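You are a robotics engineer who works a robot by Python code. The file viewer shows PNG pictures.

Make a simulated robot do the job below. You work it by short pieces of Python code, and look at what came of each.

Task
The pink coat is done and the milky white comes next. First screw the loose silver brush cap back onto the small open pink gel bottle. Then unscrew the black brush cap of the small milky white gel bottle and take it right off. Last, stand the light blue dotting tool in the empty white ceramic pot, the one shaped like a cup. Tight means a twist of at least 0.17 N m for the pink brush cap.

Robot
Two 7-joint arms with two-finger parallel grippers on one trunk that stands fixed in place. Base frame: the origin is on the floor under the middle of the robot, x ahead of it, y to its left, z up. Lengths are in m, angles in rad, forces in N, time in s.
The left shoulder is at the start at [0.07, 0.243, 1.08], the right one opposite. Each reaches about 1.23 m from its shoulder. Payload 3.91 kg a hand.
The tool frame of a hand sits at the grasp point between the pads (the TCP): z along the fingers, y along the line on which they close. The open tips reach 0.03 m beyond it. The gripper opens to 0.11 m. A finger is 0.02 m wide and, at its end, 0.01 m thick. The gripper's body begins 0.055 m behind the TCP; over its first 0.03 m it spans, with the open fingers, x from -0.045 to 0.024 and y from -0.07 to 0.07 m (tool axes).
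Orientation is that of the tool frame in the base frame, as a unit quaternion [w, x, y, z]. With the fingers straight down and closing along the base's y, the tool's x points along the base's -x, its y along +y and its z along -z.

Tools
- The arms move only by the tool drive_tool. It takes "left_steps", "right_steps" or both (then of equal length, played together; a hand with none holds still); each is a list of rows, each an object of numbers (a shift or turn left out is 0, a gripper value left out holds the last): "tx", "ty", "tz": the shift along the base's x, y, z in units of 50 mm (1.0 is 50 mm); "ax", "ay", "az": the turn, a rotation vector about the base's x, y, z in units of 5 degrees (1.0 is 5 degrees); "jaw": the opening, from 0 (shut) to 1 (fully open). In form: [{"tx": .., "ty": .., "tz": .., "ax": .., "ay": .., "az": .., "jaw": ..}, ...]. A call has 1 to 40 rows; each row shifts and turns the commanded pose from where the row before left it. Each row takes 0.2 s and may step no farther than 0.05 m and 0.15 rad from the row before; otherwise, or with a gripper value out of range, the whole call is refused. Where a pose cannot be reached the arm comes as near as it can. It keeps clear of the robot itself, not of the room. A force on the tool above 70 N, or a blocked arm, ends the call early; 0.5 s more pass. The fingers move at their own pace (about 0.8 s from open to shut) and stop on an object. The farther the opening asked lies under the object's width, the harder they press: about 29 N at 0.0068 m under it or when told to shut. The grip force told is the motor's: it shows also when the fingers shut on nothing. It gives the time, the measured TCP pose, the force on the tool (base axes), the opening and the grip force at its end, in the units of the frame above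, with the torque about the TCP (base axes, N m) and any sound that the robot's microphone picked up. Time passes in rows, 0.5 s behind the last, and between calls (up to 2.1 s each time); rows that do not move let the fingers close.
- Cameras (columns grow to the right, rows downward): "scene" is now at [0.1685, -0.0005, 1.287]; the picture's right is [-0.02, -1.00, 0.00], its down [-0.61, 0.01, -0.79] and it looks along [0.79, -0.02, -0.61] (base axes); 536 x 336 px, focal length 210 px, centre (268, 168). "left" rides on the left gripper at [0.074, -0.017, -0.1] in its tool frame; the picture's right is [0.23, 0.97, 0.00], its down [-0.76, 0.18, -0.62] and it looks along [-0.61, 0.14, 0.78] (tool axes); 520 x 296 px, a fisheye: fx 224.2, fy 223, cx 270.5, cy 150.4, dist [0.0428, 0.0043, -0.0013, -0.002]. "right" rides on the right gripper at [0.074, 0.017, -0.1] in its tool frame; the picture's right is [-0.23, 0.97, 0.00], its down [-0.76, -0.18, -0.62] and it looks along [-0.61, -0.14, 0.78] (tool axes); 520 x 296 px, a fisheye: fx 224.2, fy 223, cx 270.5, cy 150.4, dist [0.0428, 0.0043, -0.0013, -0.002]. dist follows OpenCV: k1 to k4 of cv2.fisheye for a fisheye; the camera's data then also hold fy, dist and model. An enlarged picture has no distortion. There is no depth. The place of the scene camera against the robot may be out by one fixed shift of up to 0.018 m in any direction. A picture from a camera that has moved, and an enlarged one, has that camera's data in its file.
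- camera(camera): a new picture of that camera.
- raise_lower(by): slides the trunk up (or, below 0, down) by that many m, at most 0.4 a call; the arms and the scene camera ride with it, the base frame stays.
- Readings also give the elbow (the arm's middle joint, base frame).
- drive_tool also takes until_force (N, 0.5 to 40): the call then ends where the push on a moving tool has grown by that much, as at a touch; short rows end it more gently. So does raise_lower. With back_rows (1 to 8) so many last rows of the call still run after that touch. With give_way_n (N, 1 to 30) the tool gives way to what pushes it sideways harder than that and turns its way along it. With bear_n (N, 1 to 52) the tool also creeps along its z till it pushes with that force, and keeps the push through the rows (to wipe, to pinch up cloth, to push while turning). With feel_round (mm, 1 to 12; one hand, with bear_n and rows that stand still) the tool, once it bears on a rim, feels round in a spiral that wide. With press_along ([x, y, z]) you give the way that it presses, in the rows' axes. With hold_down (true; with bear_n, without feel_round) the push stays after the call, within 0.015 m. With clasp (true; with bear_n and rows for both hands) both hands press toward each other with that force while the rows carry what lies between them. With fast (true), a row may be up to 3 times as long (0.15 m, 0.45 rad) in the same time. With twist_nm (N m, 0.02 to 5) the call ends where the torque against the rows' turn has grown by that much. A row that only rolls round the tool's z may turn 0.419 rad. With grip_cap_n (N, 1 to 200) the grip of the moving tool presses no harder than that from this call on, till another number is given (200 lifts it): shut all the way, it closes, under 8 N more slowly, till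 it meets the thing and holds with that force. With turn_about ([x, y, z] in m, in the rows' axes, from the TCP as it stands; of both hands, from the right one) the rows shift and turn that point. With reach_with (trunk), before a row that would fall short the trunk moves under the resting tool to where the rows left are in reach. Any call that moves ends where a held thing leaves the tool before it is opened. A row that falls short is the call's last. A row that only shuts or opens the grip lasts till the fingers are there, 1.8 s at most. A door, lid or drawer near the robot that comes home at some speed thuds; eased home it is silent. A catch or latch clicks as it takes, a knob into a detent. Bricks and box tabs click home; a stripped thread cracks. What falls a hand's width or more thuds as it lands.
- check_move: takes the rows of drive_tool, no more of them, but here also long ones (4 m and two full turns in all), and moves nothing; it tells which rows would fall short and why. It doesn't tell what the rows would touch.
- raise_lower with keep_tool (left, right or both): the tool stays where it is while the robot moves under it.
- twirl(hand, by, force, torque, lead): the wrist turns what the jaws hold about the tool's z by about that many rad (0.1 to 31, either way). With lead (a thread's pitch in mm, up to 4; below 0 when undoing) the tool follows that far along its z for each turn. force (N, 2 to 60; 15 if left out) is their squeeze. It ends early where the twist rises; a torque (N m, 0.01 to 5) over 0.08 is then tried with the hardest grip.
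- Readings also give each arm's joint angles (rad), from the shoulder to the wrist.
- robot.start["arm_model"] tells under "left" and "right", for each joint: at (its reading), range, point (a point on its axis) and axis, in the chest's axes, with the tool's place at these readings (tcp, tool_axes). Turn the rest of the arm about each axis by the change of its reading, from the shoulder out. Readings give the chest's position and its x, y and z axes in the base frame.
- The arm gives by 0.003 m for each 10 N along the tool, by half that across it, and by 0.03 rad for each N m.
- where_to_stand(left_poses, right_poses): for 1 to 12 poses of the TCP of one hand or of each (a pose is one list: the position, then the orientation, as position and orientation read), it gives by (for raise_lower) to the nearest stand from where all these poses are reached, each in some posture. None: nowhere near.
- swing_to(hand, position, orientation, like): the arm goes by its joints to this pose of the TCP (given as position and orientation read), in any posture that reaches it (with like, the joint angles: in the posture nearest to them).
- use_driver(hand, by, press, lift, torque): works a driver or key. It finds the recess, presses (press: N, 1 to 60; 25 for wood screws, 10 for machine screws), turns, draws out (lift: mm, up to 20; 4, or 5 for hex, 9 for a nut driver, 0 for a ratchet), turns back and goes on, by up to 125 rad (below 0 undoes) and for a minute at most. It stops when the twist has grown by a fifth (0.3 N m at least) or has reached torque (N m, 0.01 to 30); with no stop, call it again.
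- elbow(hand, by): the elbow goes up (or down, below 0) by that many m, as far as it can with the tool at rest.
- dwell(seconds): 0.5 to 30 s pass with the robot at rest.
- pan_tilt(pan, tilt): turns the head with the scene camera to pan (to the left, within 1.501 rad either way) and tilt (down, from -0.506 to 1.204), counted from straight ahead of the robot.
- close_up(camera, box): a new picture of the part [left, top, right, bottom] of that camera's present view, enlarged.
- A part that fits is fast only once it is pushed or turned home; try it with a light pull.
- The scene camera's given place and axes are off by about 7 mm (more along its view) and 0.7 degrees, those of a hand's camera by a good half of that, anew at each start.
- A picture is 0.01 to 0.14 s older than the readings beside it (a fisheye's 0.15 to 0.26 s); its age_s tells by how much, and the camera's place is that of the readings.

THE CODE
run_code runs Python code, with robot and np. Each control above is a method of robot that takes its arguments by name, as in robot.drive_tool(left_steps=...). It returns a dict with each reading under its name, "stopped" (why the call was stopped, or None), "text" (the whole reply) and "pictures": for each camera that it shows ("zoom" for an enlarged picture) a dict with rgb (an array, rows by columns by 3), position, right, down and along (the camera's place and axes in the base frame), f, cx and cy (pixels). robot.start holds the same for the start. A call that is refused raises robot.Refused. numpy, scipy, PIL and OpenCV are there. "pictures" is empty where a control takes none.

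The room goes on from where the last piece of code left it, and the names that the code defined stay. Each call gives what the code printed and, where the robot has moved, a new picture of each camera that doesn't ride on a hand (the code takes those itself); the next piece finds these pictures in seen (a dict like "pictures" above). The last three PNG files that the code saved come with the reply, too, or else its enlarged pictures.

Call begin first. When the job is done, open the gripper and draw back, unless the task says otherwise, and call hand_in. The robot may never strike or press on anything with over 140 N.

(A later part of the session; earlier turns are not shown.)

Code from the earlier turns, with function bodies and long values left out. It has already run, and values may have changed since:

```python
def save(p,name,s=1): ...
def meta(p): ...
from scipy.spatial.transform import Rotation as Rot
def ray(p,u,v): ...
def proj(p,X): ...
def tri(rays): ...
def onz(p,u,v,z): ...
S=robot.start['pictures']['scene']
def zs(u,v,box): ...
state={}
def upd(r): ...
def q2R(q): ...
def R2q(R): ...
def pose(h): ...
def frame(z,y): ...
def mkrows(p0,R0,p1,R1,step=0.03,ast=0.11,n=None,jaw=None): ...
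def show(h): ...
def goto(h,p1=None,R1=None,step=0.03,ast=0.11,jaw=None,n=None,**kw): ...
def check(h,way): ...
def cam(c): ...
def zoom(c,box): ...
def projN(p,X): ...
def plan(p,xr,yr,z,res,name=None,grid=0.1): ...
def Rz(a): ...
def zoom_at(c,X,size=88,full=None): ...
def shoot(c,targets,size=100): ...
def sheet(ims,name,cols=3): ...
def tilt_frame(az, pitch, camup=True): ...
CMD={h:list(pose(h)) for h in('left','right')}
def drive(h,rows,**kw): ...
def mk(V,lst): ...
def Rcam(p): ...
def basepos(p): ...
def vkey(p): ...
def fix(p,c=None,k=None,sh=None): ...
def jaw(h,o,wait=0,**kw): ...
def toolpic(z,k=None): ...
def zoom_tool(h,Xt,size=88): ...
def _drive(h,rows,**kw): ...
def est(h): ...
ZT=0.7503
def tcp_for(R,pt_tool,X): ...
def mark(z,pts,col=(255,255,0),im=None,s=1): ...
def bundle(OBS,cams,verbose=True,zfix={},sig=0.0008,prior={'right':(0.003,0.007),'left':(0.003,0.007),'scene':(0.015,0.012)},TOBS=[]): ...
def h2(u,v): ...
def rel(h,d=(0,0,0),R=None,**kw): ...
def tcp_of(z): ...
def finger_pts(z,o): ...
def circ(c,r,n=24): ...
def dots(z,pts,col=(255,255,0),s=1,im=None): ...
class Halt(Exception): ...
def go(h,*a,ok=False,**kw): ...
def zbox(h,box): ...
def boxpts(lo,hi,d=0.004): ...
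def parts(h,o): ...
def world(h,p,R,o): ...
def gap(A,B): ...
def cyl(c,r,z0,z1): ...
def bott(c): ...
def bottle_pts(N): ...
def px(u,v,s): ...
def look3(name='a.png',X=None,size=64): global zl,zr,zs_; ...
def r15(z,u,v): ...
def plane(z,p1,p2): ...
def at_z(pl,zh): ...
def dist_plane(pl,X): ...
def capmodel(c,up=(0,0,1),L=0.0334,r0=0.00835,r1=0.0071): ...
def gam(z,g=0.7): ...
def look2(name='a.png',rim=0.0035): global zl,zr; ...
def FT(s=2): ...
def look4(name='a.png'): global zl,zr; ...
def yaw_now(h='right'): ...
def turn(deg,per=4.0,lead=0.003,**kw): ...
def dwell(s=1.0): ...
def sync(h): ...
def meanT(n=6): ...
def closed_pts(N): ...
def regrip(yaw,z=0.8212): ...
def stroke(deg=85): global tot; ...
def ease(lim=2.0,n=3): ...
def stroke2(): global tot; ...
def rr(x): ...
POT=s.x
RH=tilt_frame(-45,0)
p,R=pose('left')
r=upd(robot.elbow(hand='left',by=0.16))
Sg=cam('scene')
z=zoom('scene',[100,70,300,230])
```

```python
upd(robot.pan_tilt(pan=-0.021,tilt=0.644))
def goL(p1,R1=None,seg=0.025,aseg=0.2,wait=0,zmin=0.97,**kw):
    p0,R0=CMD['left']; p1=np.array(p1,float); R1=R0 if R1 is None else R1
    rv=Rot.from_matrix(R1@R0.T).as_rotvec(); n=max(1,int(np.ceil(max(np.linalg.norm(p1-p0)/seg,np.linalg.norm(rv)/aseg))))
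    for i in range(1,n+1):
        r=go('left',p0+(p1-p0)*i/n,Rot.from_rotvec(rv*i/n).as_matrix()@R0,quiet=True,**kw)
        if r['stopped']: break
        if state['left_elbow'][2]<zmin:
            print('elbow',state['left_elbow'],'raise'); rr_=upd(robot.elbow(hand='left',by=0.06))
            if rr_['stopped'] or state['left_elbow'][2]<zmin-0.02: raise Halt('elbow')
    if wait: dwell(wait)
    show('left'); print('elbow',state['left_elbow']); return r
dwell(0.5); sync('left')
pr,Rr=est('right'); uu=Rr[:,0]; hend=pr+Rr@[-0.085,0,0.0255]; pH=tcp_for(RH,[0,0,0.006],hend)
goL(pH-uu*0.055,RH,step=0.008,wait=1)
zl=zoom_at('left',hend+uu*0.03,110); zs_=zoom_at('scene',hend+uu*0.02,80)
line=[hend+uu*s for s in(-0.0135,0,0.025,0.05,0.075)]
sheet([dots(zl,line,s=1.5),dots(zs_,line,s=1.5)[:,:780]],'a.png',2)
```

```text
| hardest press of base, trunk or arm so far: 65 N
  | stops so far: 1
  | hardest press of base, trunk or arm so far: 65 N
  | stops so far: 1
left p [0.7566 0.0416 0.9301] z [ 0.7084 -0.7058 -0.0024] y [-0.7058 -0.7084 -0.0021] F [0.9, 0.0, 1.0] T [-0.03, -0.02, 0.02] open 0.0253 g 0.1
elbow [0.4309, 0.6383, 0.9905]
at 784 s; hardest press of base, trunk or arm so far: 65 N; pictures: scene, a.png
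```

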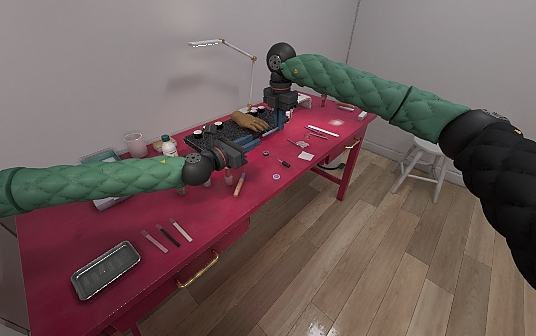

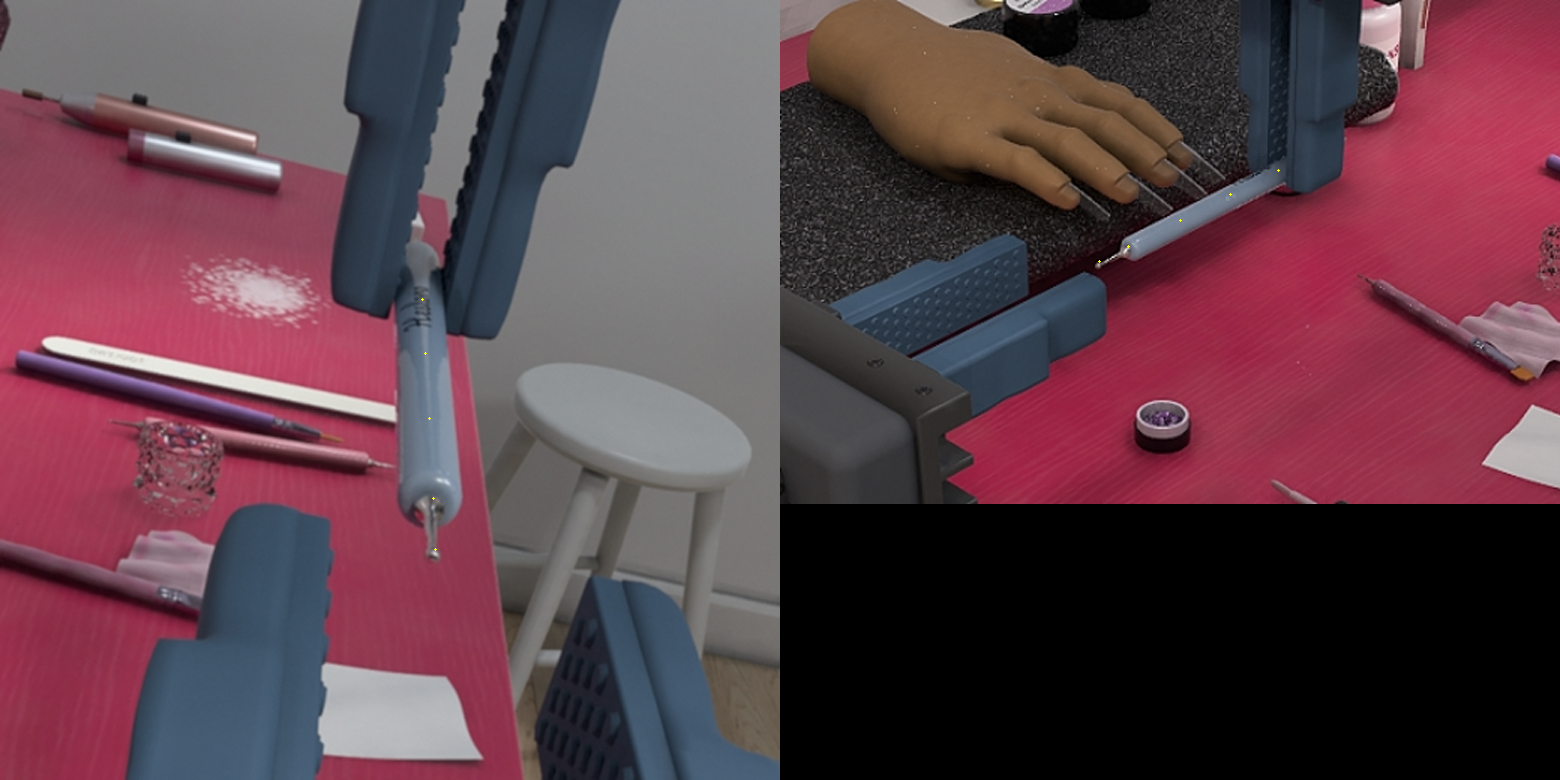

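```python
def _drive(h,rows,**kw):
    r=upd(robot.drive_tool(**{h+'_steps':rows},**kw))
    if r['stopped']: print('STOPPED',r['stopped'])
    for l in r['text'].split('\n'):
        if not any(l.startswith(s) for s in('time','left_','right_','trunk','chest','head','left joints allow','right joints allow','stopped in','hardest press of base, trunk or arm so far: 65','stops so far: 1')): print('  |',l)
    return r
pt,Rt=tcp_of(zl); o,d=r15(zl,430,503); he=o+d*((hend-o)@d); print(he-hend)
dd=tcp_for(Rt,[0,0,0.006],he)-pt; print(dd)
goL(CMD['left'][0]+dd,step=0.004,until_force=3,wait=0.8)
f=cam('left'); u,v=proj(toolpic(dict(f,cam='left')),[0,0,0.04]); BL4=[int(u-55),int(v-55),int(u+55),int(v+55)]
zl=zbox('left',BL4); pt,Rt=tcp_of(zl)
sheet([dots(zl,[pt+Rt@[0,0,s] for s in(-0.0075,0.006,0.03,0.055,0.08)],s=1.5),dots(zoom_at('scene',hend+uu*0.02,70),[],s=1.5)[:,:780]],'a.png',2)
```

```text
[-0.      0.0003 -0.0006]
[ 0.0388 -0.0387 -0.0003]
left p [0.7961 0.0042 0.9305] z [ 0.7075 -0.7068 -0.0018] y [-0.7068 -0.7075 -0.0008] F [-0.6, -1.4, -0.5] T [-0.01, 0.01, 0.03] open 0.0253 g 0.0
elbow [0.4667, 0.6019, 0.9899]
at 789 s; hardest press of base, trunk or arm so far: 65 N; pictures: scene, a.png
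```

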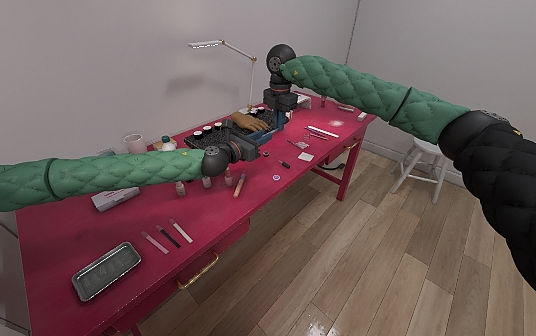

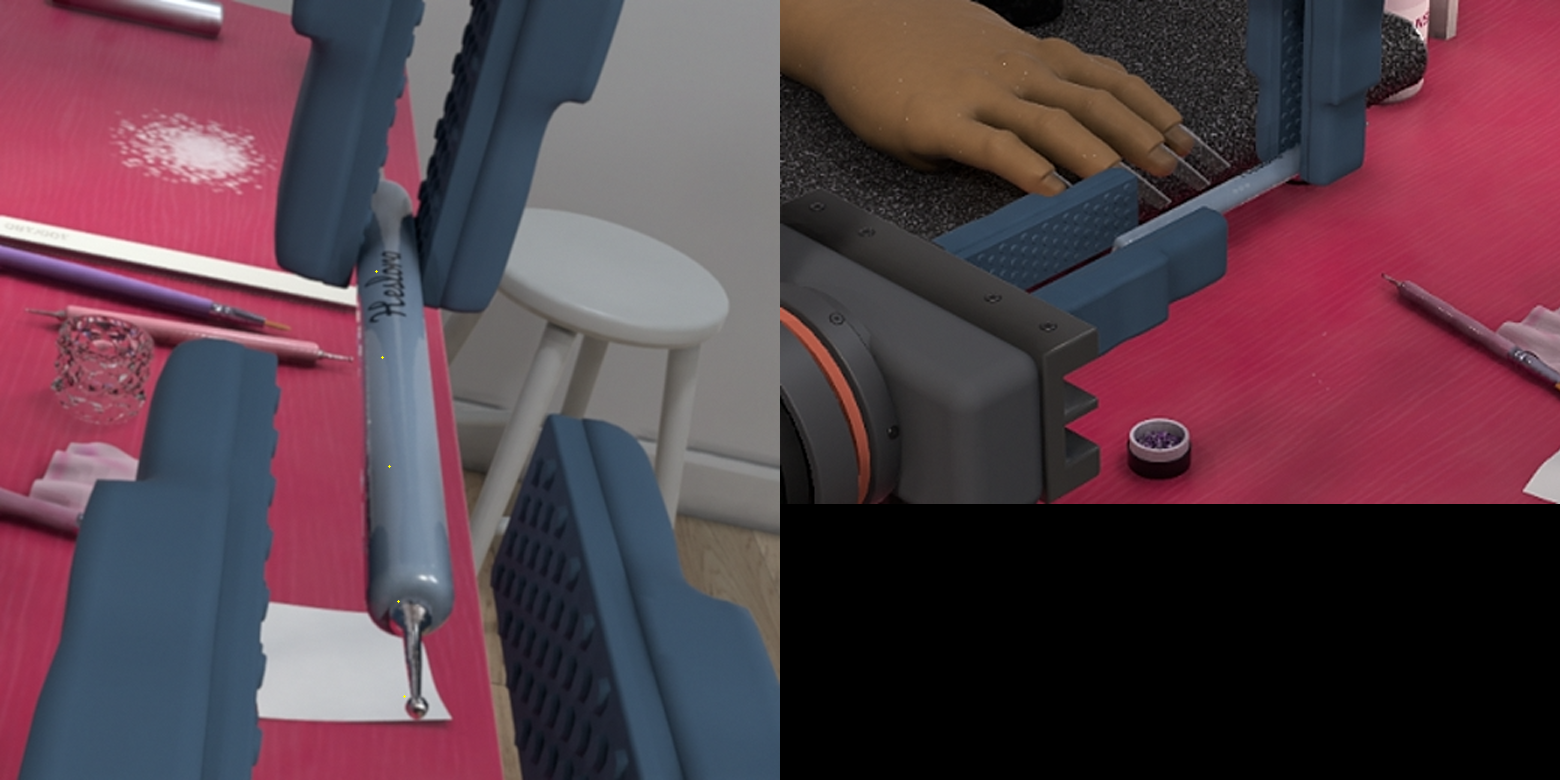

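```python
rel('left',Rt[:,1]*0.0012,quiet=True,wait=0.5)
jaw('left',0,grip_cap_n=18,wait=0.8); FT(0.6)
za=zbox('left',BL4)
if 0.005<state['left_opening']<0.0105 and state['left_grasp_force']>8:
    jaw('right',0.028,wait=0.8); show('left'); zb=zbox('left',BL4); sync('right')
    rel('right',[0,0,0.03],step=0.006,quiet=True)
    go('right',[0.80,-0.28,1.05],tilt_frame(-20,90),step=0.03,wait=0.6)
    zc=zbox('left',BL4)
    sheet([za,zb,zc],'a.png')
sync('left')
lean=18; nw=np.array([0.7071,0.7071,0])
Rp=tilt_frame(45,90-lean)   # fingers point down and toward the wall
tipL=np.array([0,0,0.006+0.1115])
print(Rp)
```

```text
left open 0.007 grip 21.3
R [1.0, -0.7, 0.7] [0.01, -0.01, 0.01] L [-0.2, 0.3, 0.1] [0.03, 0.0, 0.01]
right open 0.0281 grip 0.0
left p [0.7964 0.0021 0.9301] z [ 0.7084 -0.7058  0.0013] y [-0.7058 -0.7084 -0.0005] F [-0.2, 0.3, -0.1] T [-0.01, 0.02, -0.02] open 0.007 g 21.6
right p [ 0.7987 -0.28    1.0497] z [ 0.0027  0.0036 -1.    ] y [-0.3426 -0.9395 -0.0043] F [-0.2, 0.4, 0.4] T [-0.02, 0.03, -0.01] open 0.0281 g 0.1
[[ 0.6725  0.7071  0.2185]
 [ 0.6725 -0.7071  0.2185]
 [ 0.309   0.     -0.9511]]
at 799 s; hardest press of base, trunk or arm so far: 65 N; pictures: scene, a.png
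```

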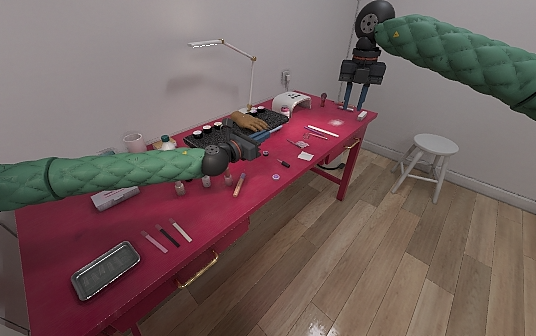

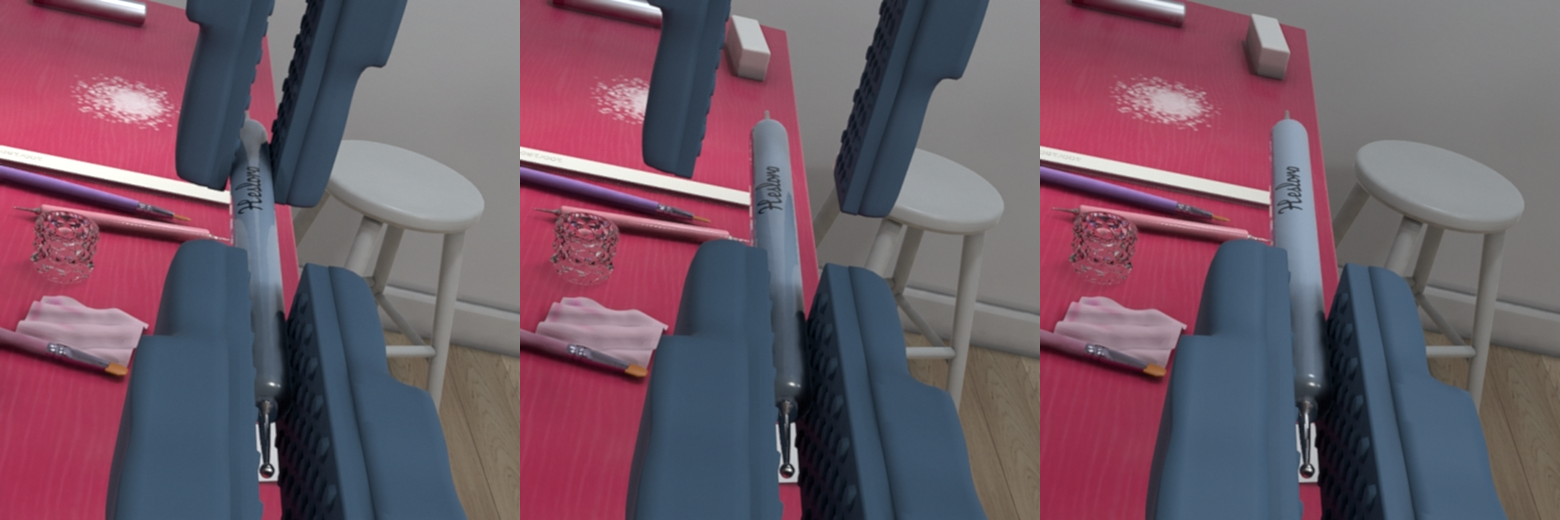

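```python
Rp=tilt_frame(45,78,False); print(Rp)
tipP=np.array([POT[0],POT[1],0.755])-nw*0.008
pP=tcp_for(Rp,tipL,tipP); print(pP)
Wp=world('left',pP,Rp,0.02); print('wall gap',min(((1.59-v[:,0]-v[:,1])*0.707).min() for v in Wp.values()))
W=[([0.76,0.10,1.03],tilt_frame(-30,20)),([0.72,0.25,1.05],tilt_frame(20,70)),([0.72,0.33,1.05],tilt_frame(100,90)),([0.76,0.40,1.05],tilt_frame(170,90)),([0.84,0.45,1.04],Rp)]
check('left',W+[(pP-Rp[:,2]*0.11,Rp),(pP,Rp)])
for p,R in W: goL(p,R,seg=0.06,aseg=0.35,step=0.015,ast=0.09)
dwell(0.6); print(state['left_joint angles'])
sheet([zbox('left',BL4)],'a.png',1)
```

```text
[[-0.6917 -0.7071  0.147 ]
 [-0.6917  0.7071  0.147 ]
 [-0.2079  0.     -0.9781]]
[0.9481 0.516  0.8699]
wall gap 0.05748318704294733
every row is in reach
left p [0.7618 0.0999 1.03  ] z [ 0.8137 -0.4733 -0.3375] y [-0.5028 -0.8644  0.0001] F [0.8, 0.2, -0.8] T [-0.03, -0.02, -0.05] open 0.007 g 21.3
elbow [0.4145, 0.6445, 1.1831]
left p [0.7204 0.2519 1.053 ] z [ 0.3177  0.116  -0.9411] y [ 0.342  -0.9397 -0.0004] F [-0.4, 0.2, -0.2] T [0.0, 0.02, 0.0] open 0.007 g 21.2
elbow [0.3753, 0.6478, 1.281]
left p [0.7227 0.3313 1.0516] z [-0.0013 -0.0015 -1.    ] y [ 0.9846  0.1748 -0.0015] F [-0.6, 0.4, -0.7] T [0.01, -0.02, 0.01] open 0.007 g 22.2
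elbow [0.3478, 0.6729, 1.266]
left p [0.7605 0.4019 1.0498] z [-0.004   0.0004 -1.    ] y [ 0.1753  0.9845 -0.0004] F [0.2, 0.3, 0.0] T [0.03, 0.0, 0.0] open 0.007 g 21.4
elbow [0.3355, 0.6806, 1.2589]
left p [0.8403 0.4503 1.0424] z [ 0.1474  0.1487 -0.9778] y [-0.7032  0.711   0.0021] F [0.4, -0.2, 0.5] T [0.02, -0.02, 0.03] open 0.007 g 21.3
elbow [0.3615, 0.661, 1.2688]
[2.196, 0.939, -2.175, 1.632, 1.707, -1.428, 1.374]
at 825 s; hardest press of base, trunk or arm so far: 65 N; pictures: scene, a.png
```

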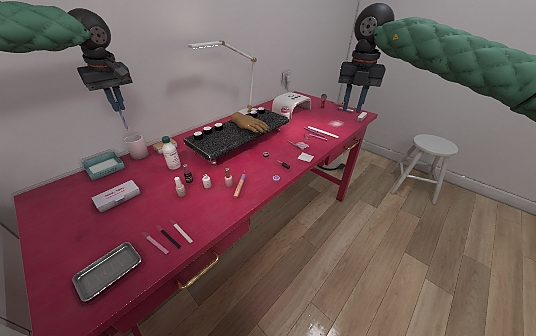

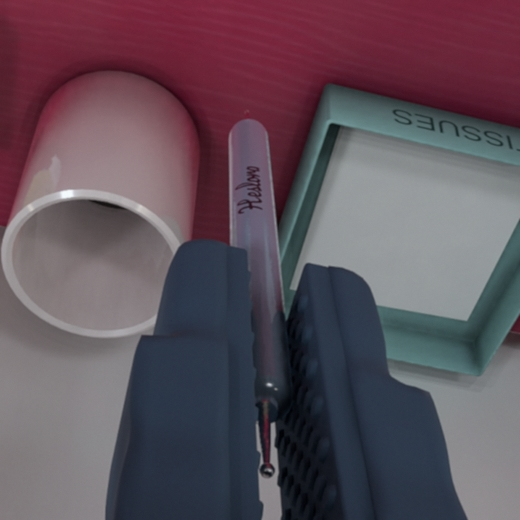

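```python
zq=zbox('left',BL4); sync('left')
goL(tcp_for(Rp,tipL,[POT[0]-0.004,POT[1]-0.004,0.90]),Rp,seg=0.05,step=0.012)
goL(tcp_for(Rp,tipL,[POT[0]-0.004,POT[1]-0.004,0.862]),Rp,seg=0.05,step=0.008,wait=0.8)
BL5=[BL4[0]-20,max(0,BL4[1]-35),BL4[2]+20,BL4[3]+5]
zl=zbox('left',BL5); zs_=zoom_at('scene',[POT[0],POT[1],0.87],90)
rimp=circ([POT[0],POT[1],POT[2]],POT[3],36); pt,Rt=tcp_of(zl); tp=pt+Rt@tipL
sheet([dots(zq,rimp,s=1.5),dots(zl,rimp+[tp],s=1.5),dots(zs_,rimp+[tp],s=1.5)[:,:780]],'a.png',2)
```

```text
left p [0.9488 0.5191 1.0155] z [ 0.144   0.1461 -0.9787] y [-0.7095  0.7047  0.0009] F [1.2, -0.4, -0.9] T [0.01, 0.01, 0.03] open 0.007 g 20.8
elbow [0.4242, 0.6172, 1.2479]
left p [0.9491 0.5177 0.9767] z [ 0.1441  0.1459 -0.9788] y [-0.7076  0.7066  0.0011] F [0.2, 0.5, 0.6] T [0.0, -0.03, 0.0] open 0.007 g 21.2
elbow [0.4303, 0.6215, 1.2332]
at 832 s; hardest press of base, trunk or arm so far: 65 N; pictures: scene, a.png
```

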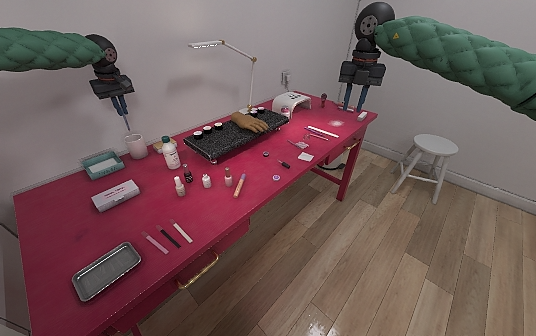

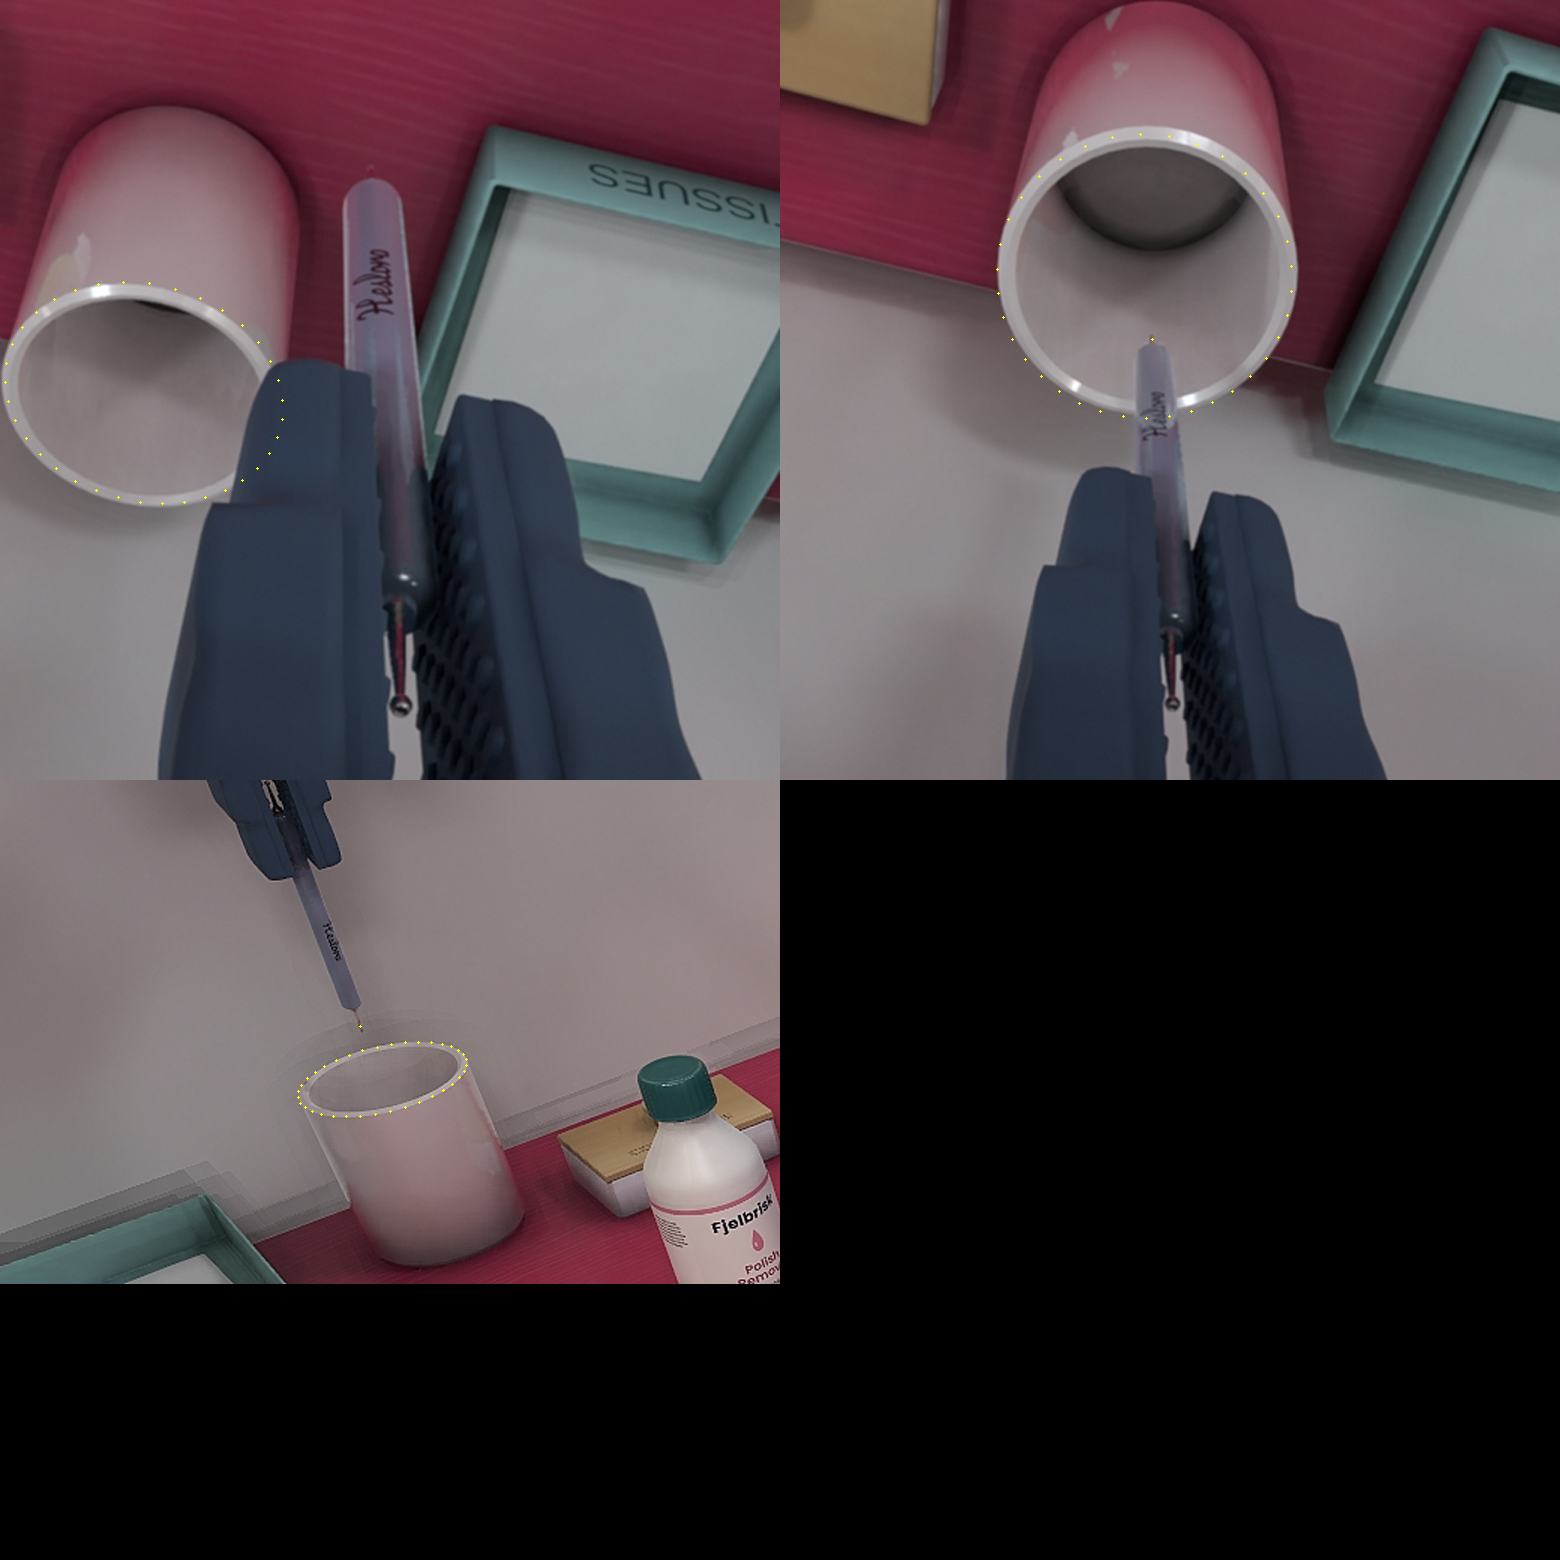

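```python
p0=CMD['left'][0].copy(); dz=0.770-tp[2]
goL(p0+[0,0,dz],seg=0.05,step=0.004,until_force=2.8,wait=0.5)
r=go('left',CMD['left'][0]+[0,0,-0.019],step=0.0006,until_force=2.2,wait=0.8,ok=True)
zl=zbox('left',BL5); zs_=zoom_at('scene',[POT[0],POT[1],0.83],70); pt,Rt=tcp_of(zl); print(pt+Rt@tipL,state['left_elbow'])
sheet([dots(zl,[],s=1.5),dots(zs_,[],s=1.5)[:,:780]],'a.png',2)
```

```text
left p [0.9495 0.5182 0.8852] z [ 0.1441  0.1459 -0.9788] y [-0.7076  0.7066  0.0011] F [-0.1, -0.4, -0.2] T [-0.02, 0.01, 0.03] open 0.007 g 21.6
elbow [0.4393, 0.6252, 1.1838]
STOPPED stopped in row 27 (left hand): the force on the tool changed by as much as was asked; the commanded pose now lies on the row's line, as far along as the tool got
left p [0.9502 0.5198 0.8704] z [ 0.1441  0.1459 -0.9788] y [-0.7076  0.7066  0.0011] F [0.1, -0.8, 0.2] T [-0.01, 0.0, 0.0] open 0.007 g 21.6
[0.9667 0.536  0.7554] [0.4439, 0.6257, 1.1769]
at 844 s; hardest press of base, trunk or arm so far: 65 N; pictures: scene, a.png
```

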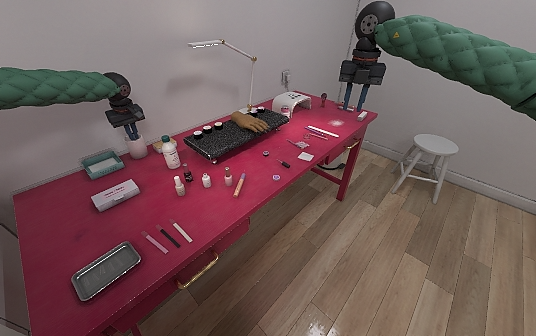

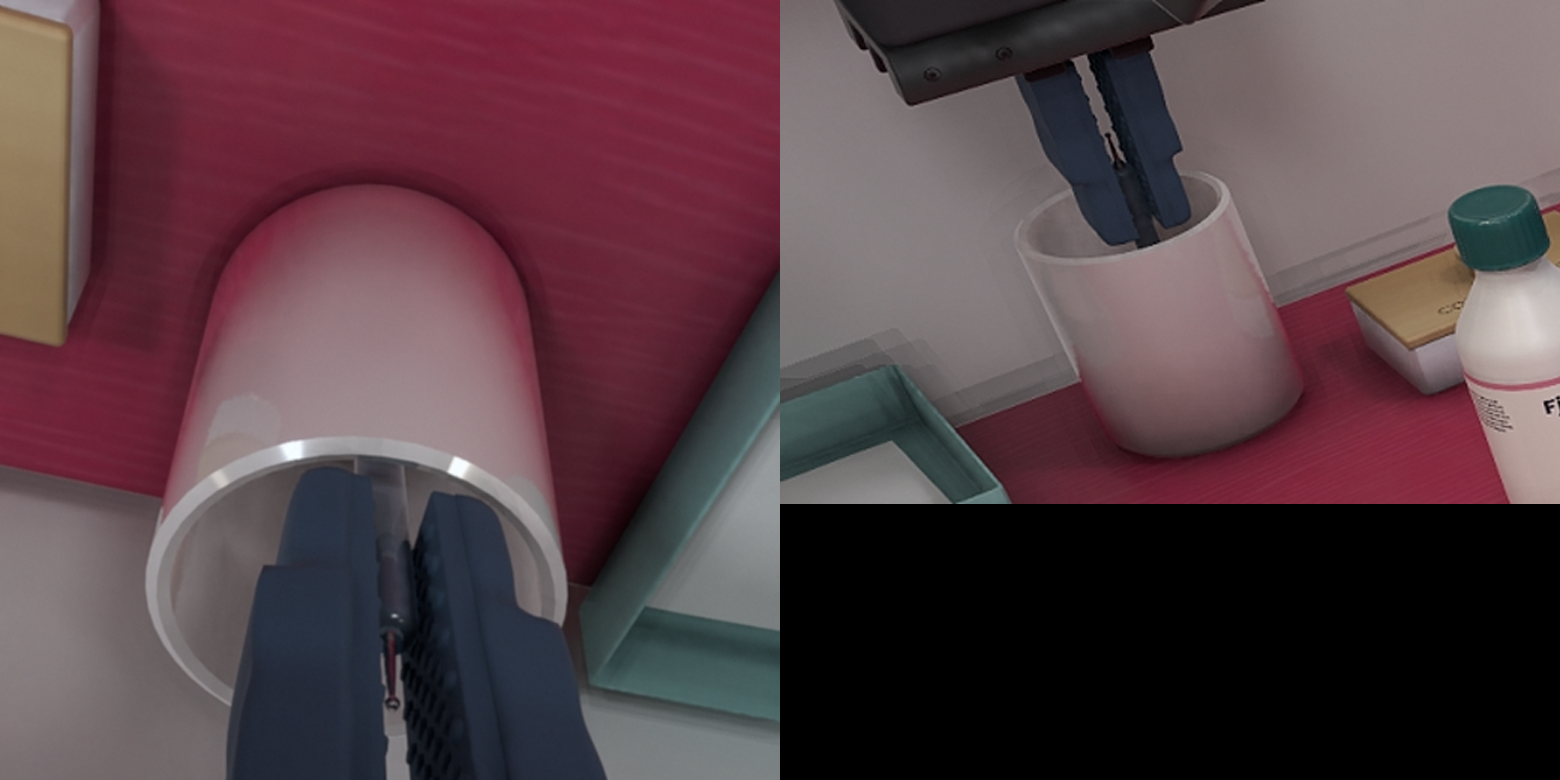

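```python
rel('left',-nw*0.003+[0,0,0.0004],step=0.001,until_force=2.5,wait=0.5,ok=True)
jaw('left',0.013,wait=1.2); za=zbox('left',BL5)
jaw('left',0.028,wait=1.2); zb=zbox('left',BL5); sync('left')
goL(CMD['left'][0]-Rp[:,2]*0.05,seg=0.05,step=0.005,until_force=3)
goL(CMD['left'][0]-Rp[:,2]*0.05-nw*0.02,seg=0.06,step=0.012,wait=1.0)
zc=zbox('left',BL5); zs_=zoom_at('scene',[POT[0],POT[1],0.82],70)
sheet([gam(za),gam(zb),gam(zc),gam(zs_)],'a.png',2)
```

```text
left p [0.9488 0.5166 0.8699] z [ 0.1432  0.148  -0.9786] y [-0.7096  0.7046  0.0027] F [-0.6, 0.3, 0.2] T [-0.02, 0.0, 0.02] open 0.007 g 21.2
left open 0.0131 grip 0.1
left open 0.0281 grip 0.1
left p [0.9402 0.5101 0.9202] z [ 0.1441  0.1459 -0.9788] y [-0.7076  0.7066  0.0011] F [0.3, 0.4, -0.4] T [0.02, -0.02, -0.04] open 0.0281 g 0.1
elbow [0.4306, 0.6279, 1.1991]
left p [0.9215 0.4883 0.9681] z [ 0.1441  0.1459 -0.9788] y [-0.7076  0.7066  0.0011] F [-0.8, -0.8, 0.0] T [-0.02, -0.02, -0.01] open 0.0281 g 0.1
elbow [0.4174, 0.636, 1.2176]
at 855 s; hardest press of base, trunk or arm so far: 65 N; pictures: scene, a.png
```

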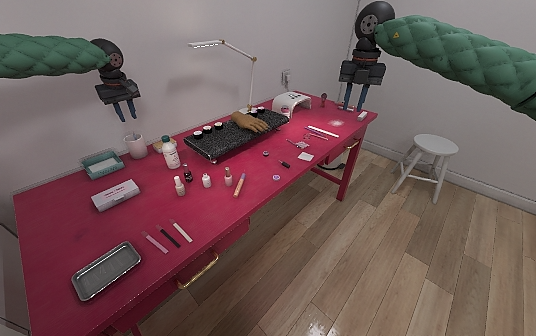

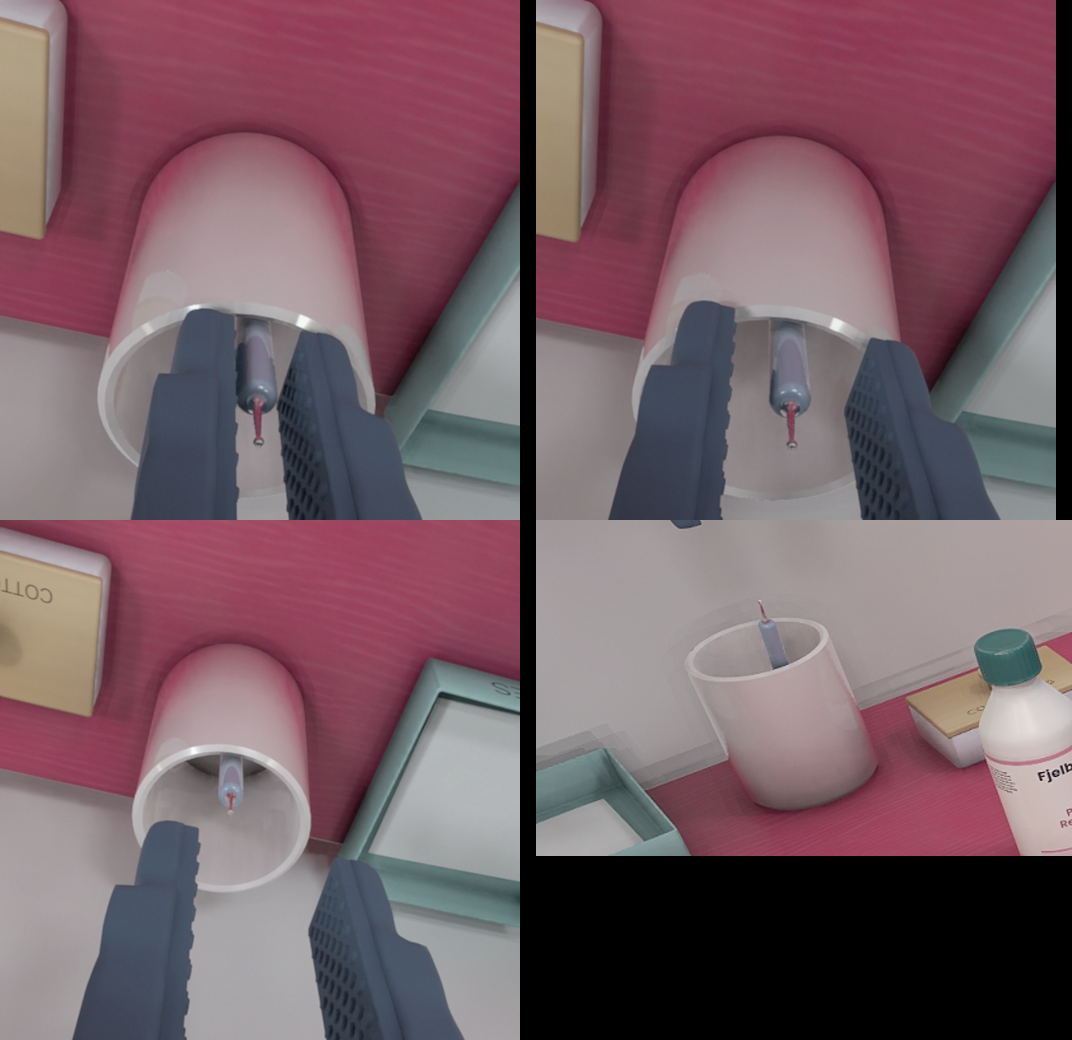

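```python
goL([0.80,0.46,1.06],Rp,seg=0.08,step=0.025)
goL([0.66,0.47,1.12],tilt_frame(20,90,False),seg=0.08,step=0.025)
jaw('left',0.11); go('right',[0.64,-0.30,1.10],tilt_frame(-20,90),step=0.03,jaw=1.0); dwell(5)
Se=cam('scene'); Se['cam']='scene'
S0=dict(S,cam='scene')
sheet([plan(fix(S0),(0.3,1.5),(-0.55,0.85),ZT,0.0018),plan(fix(Se),(0.3,1.5),(-0.55,0.85),ZT,0.0018)],'a.png',2)
sheet([zoom_at('scene',[0.77,0.17,0.78],90),zoom_at('scene',[0.95,-0.1,0.76],90),zoom_at('scene',[POT[0],POT[1]-0.03,0.81],90),zoom_at('scene',[1.07,-0.2,0.76],56)],'b.png',2)
upd(robot.pan_tilt(pan=1.0,tilt=0.7)); dwell(0.6); save(zoom('scene',[100,20,330,200]),'c.png',1.6); upd(robot.pan_tilt(pan=-0.021,tilt=0.644)); dwell(0.5)
```

```text
left p [0.8006 0.4591 1.0618] z [ 0.1466  0.145  -0.9785] y [-0.7093  0.7049 -0.0017] F [-0.4, -0.7, -0.5] T [0.0, 0.02, 0.0] open 0.0281 g 0.1
elbow [0.3324, 0.6874, 1.2457]
left p [0.6589 0.4713 1.1209] z [ 0.0059  0.001  -1.    ] y [-0.3408  0.9402 -0.001 ] F [-0.8, 0.6, 0.7] T [0.0, 0.0, 0.04] open 0.0281 g 0.1
elbow [0.2392, 0.7397, 1.2175]
left open 0.1095 grip 0.1
right p [ 0.6367 -0.2993  1.1008] z [ 0.0027  0.0036 -1.    ] y [-0.3426 -0.9395 -0.0043] F [-0.1, -0.8, -0.6] T [0.01, -0.03, 0.0] open 0.1099 g 0.1
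at 874 s; hardest press of base, trunk or arm so far: 65 N; pictures: scene, a.png, b.png, c.png
```

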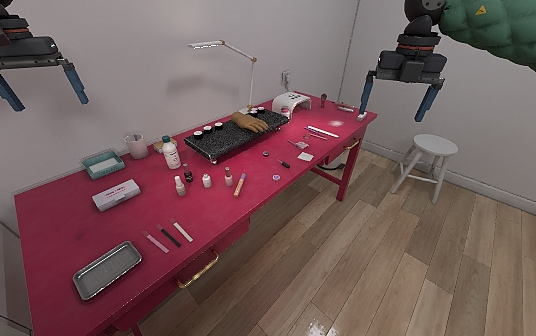

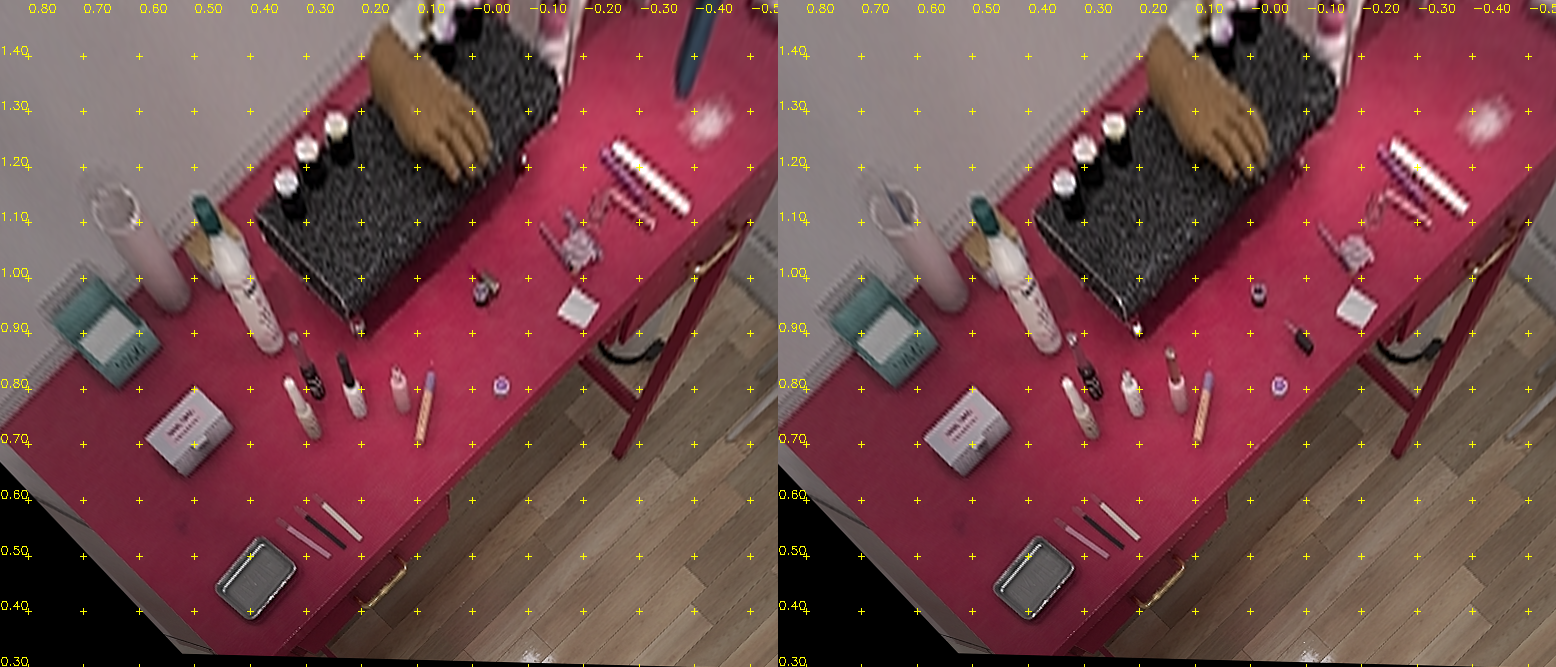

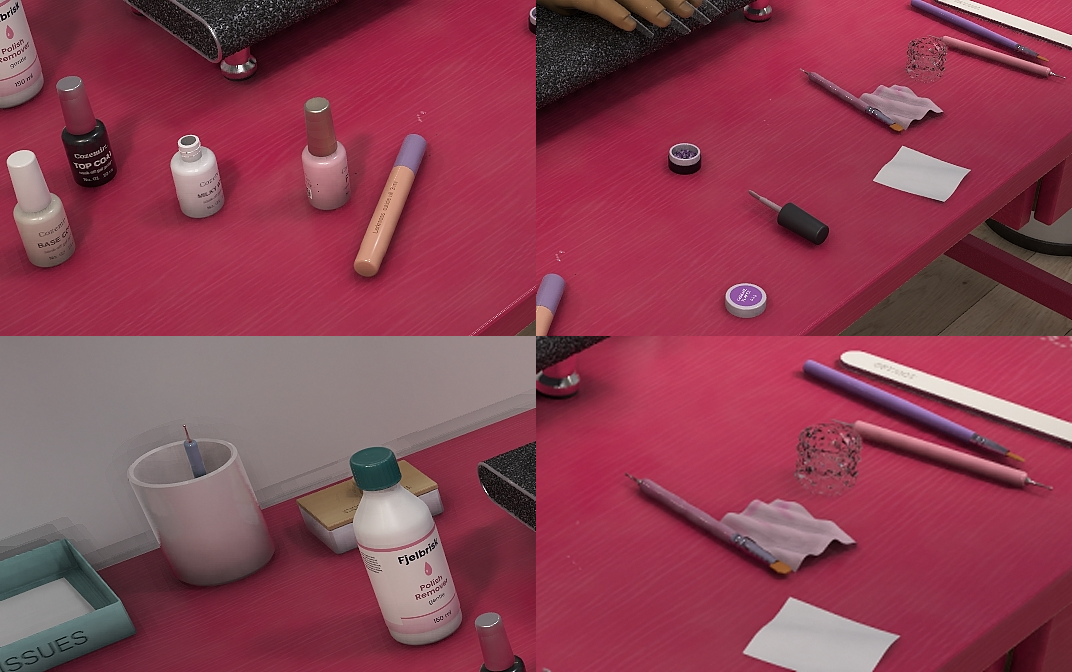

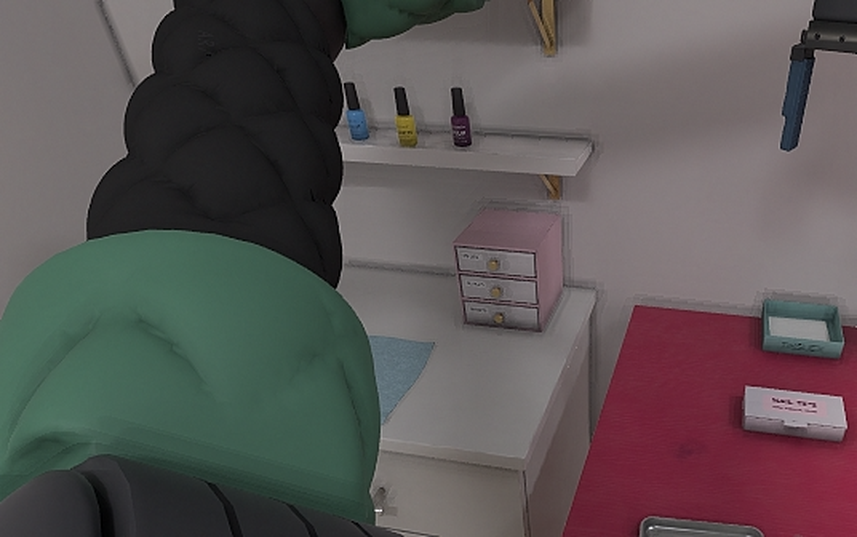

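Request:
hand_in()

```text
Handed in.
```

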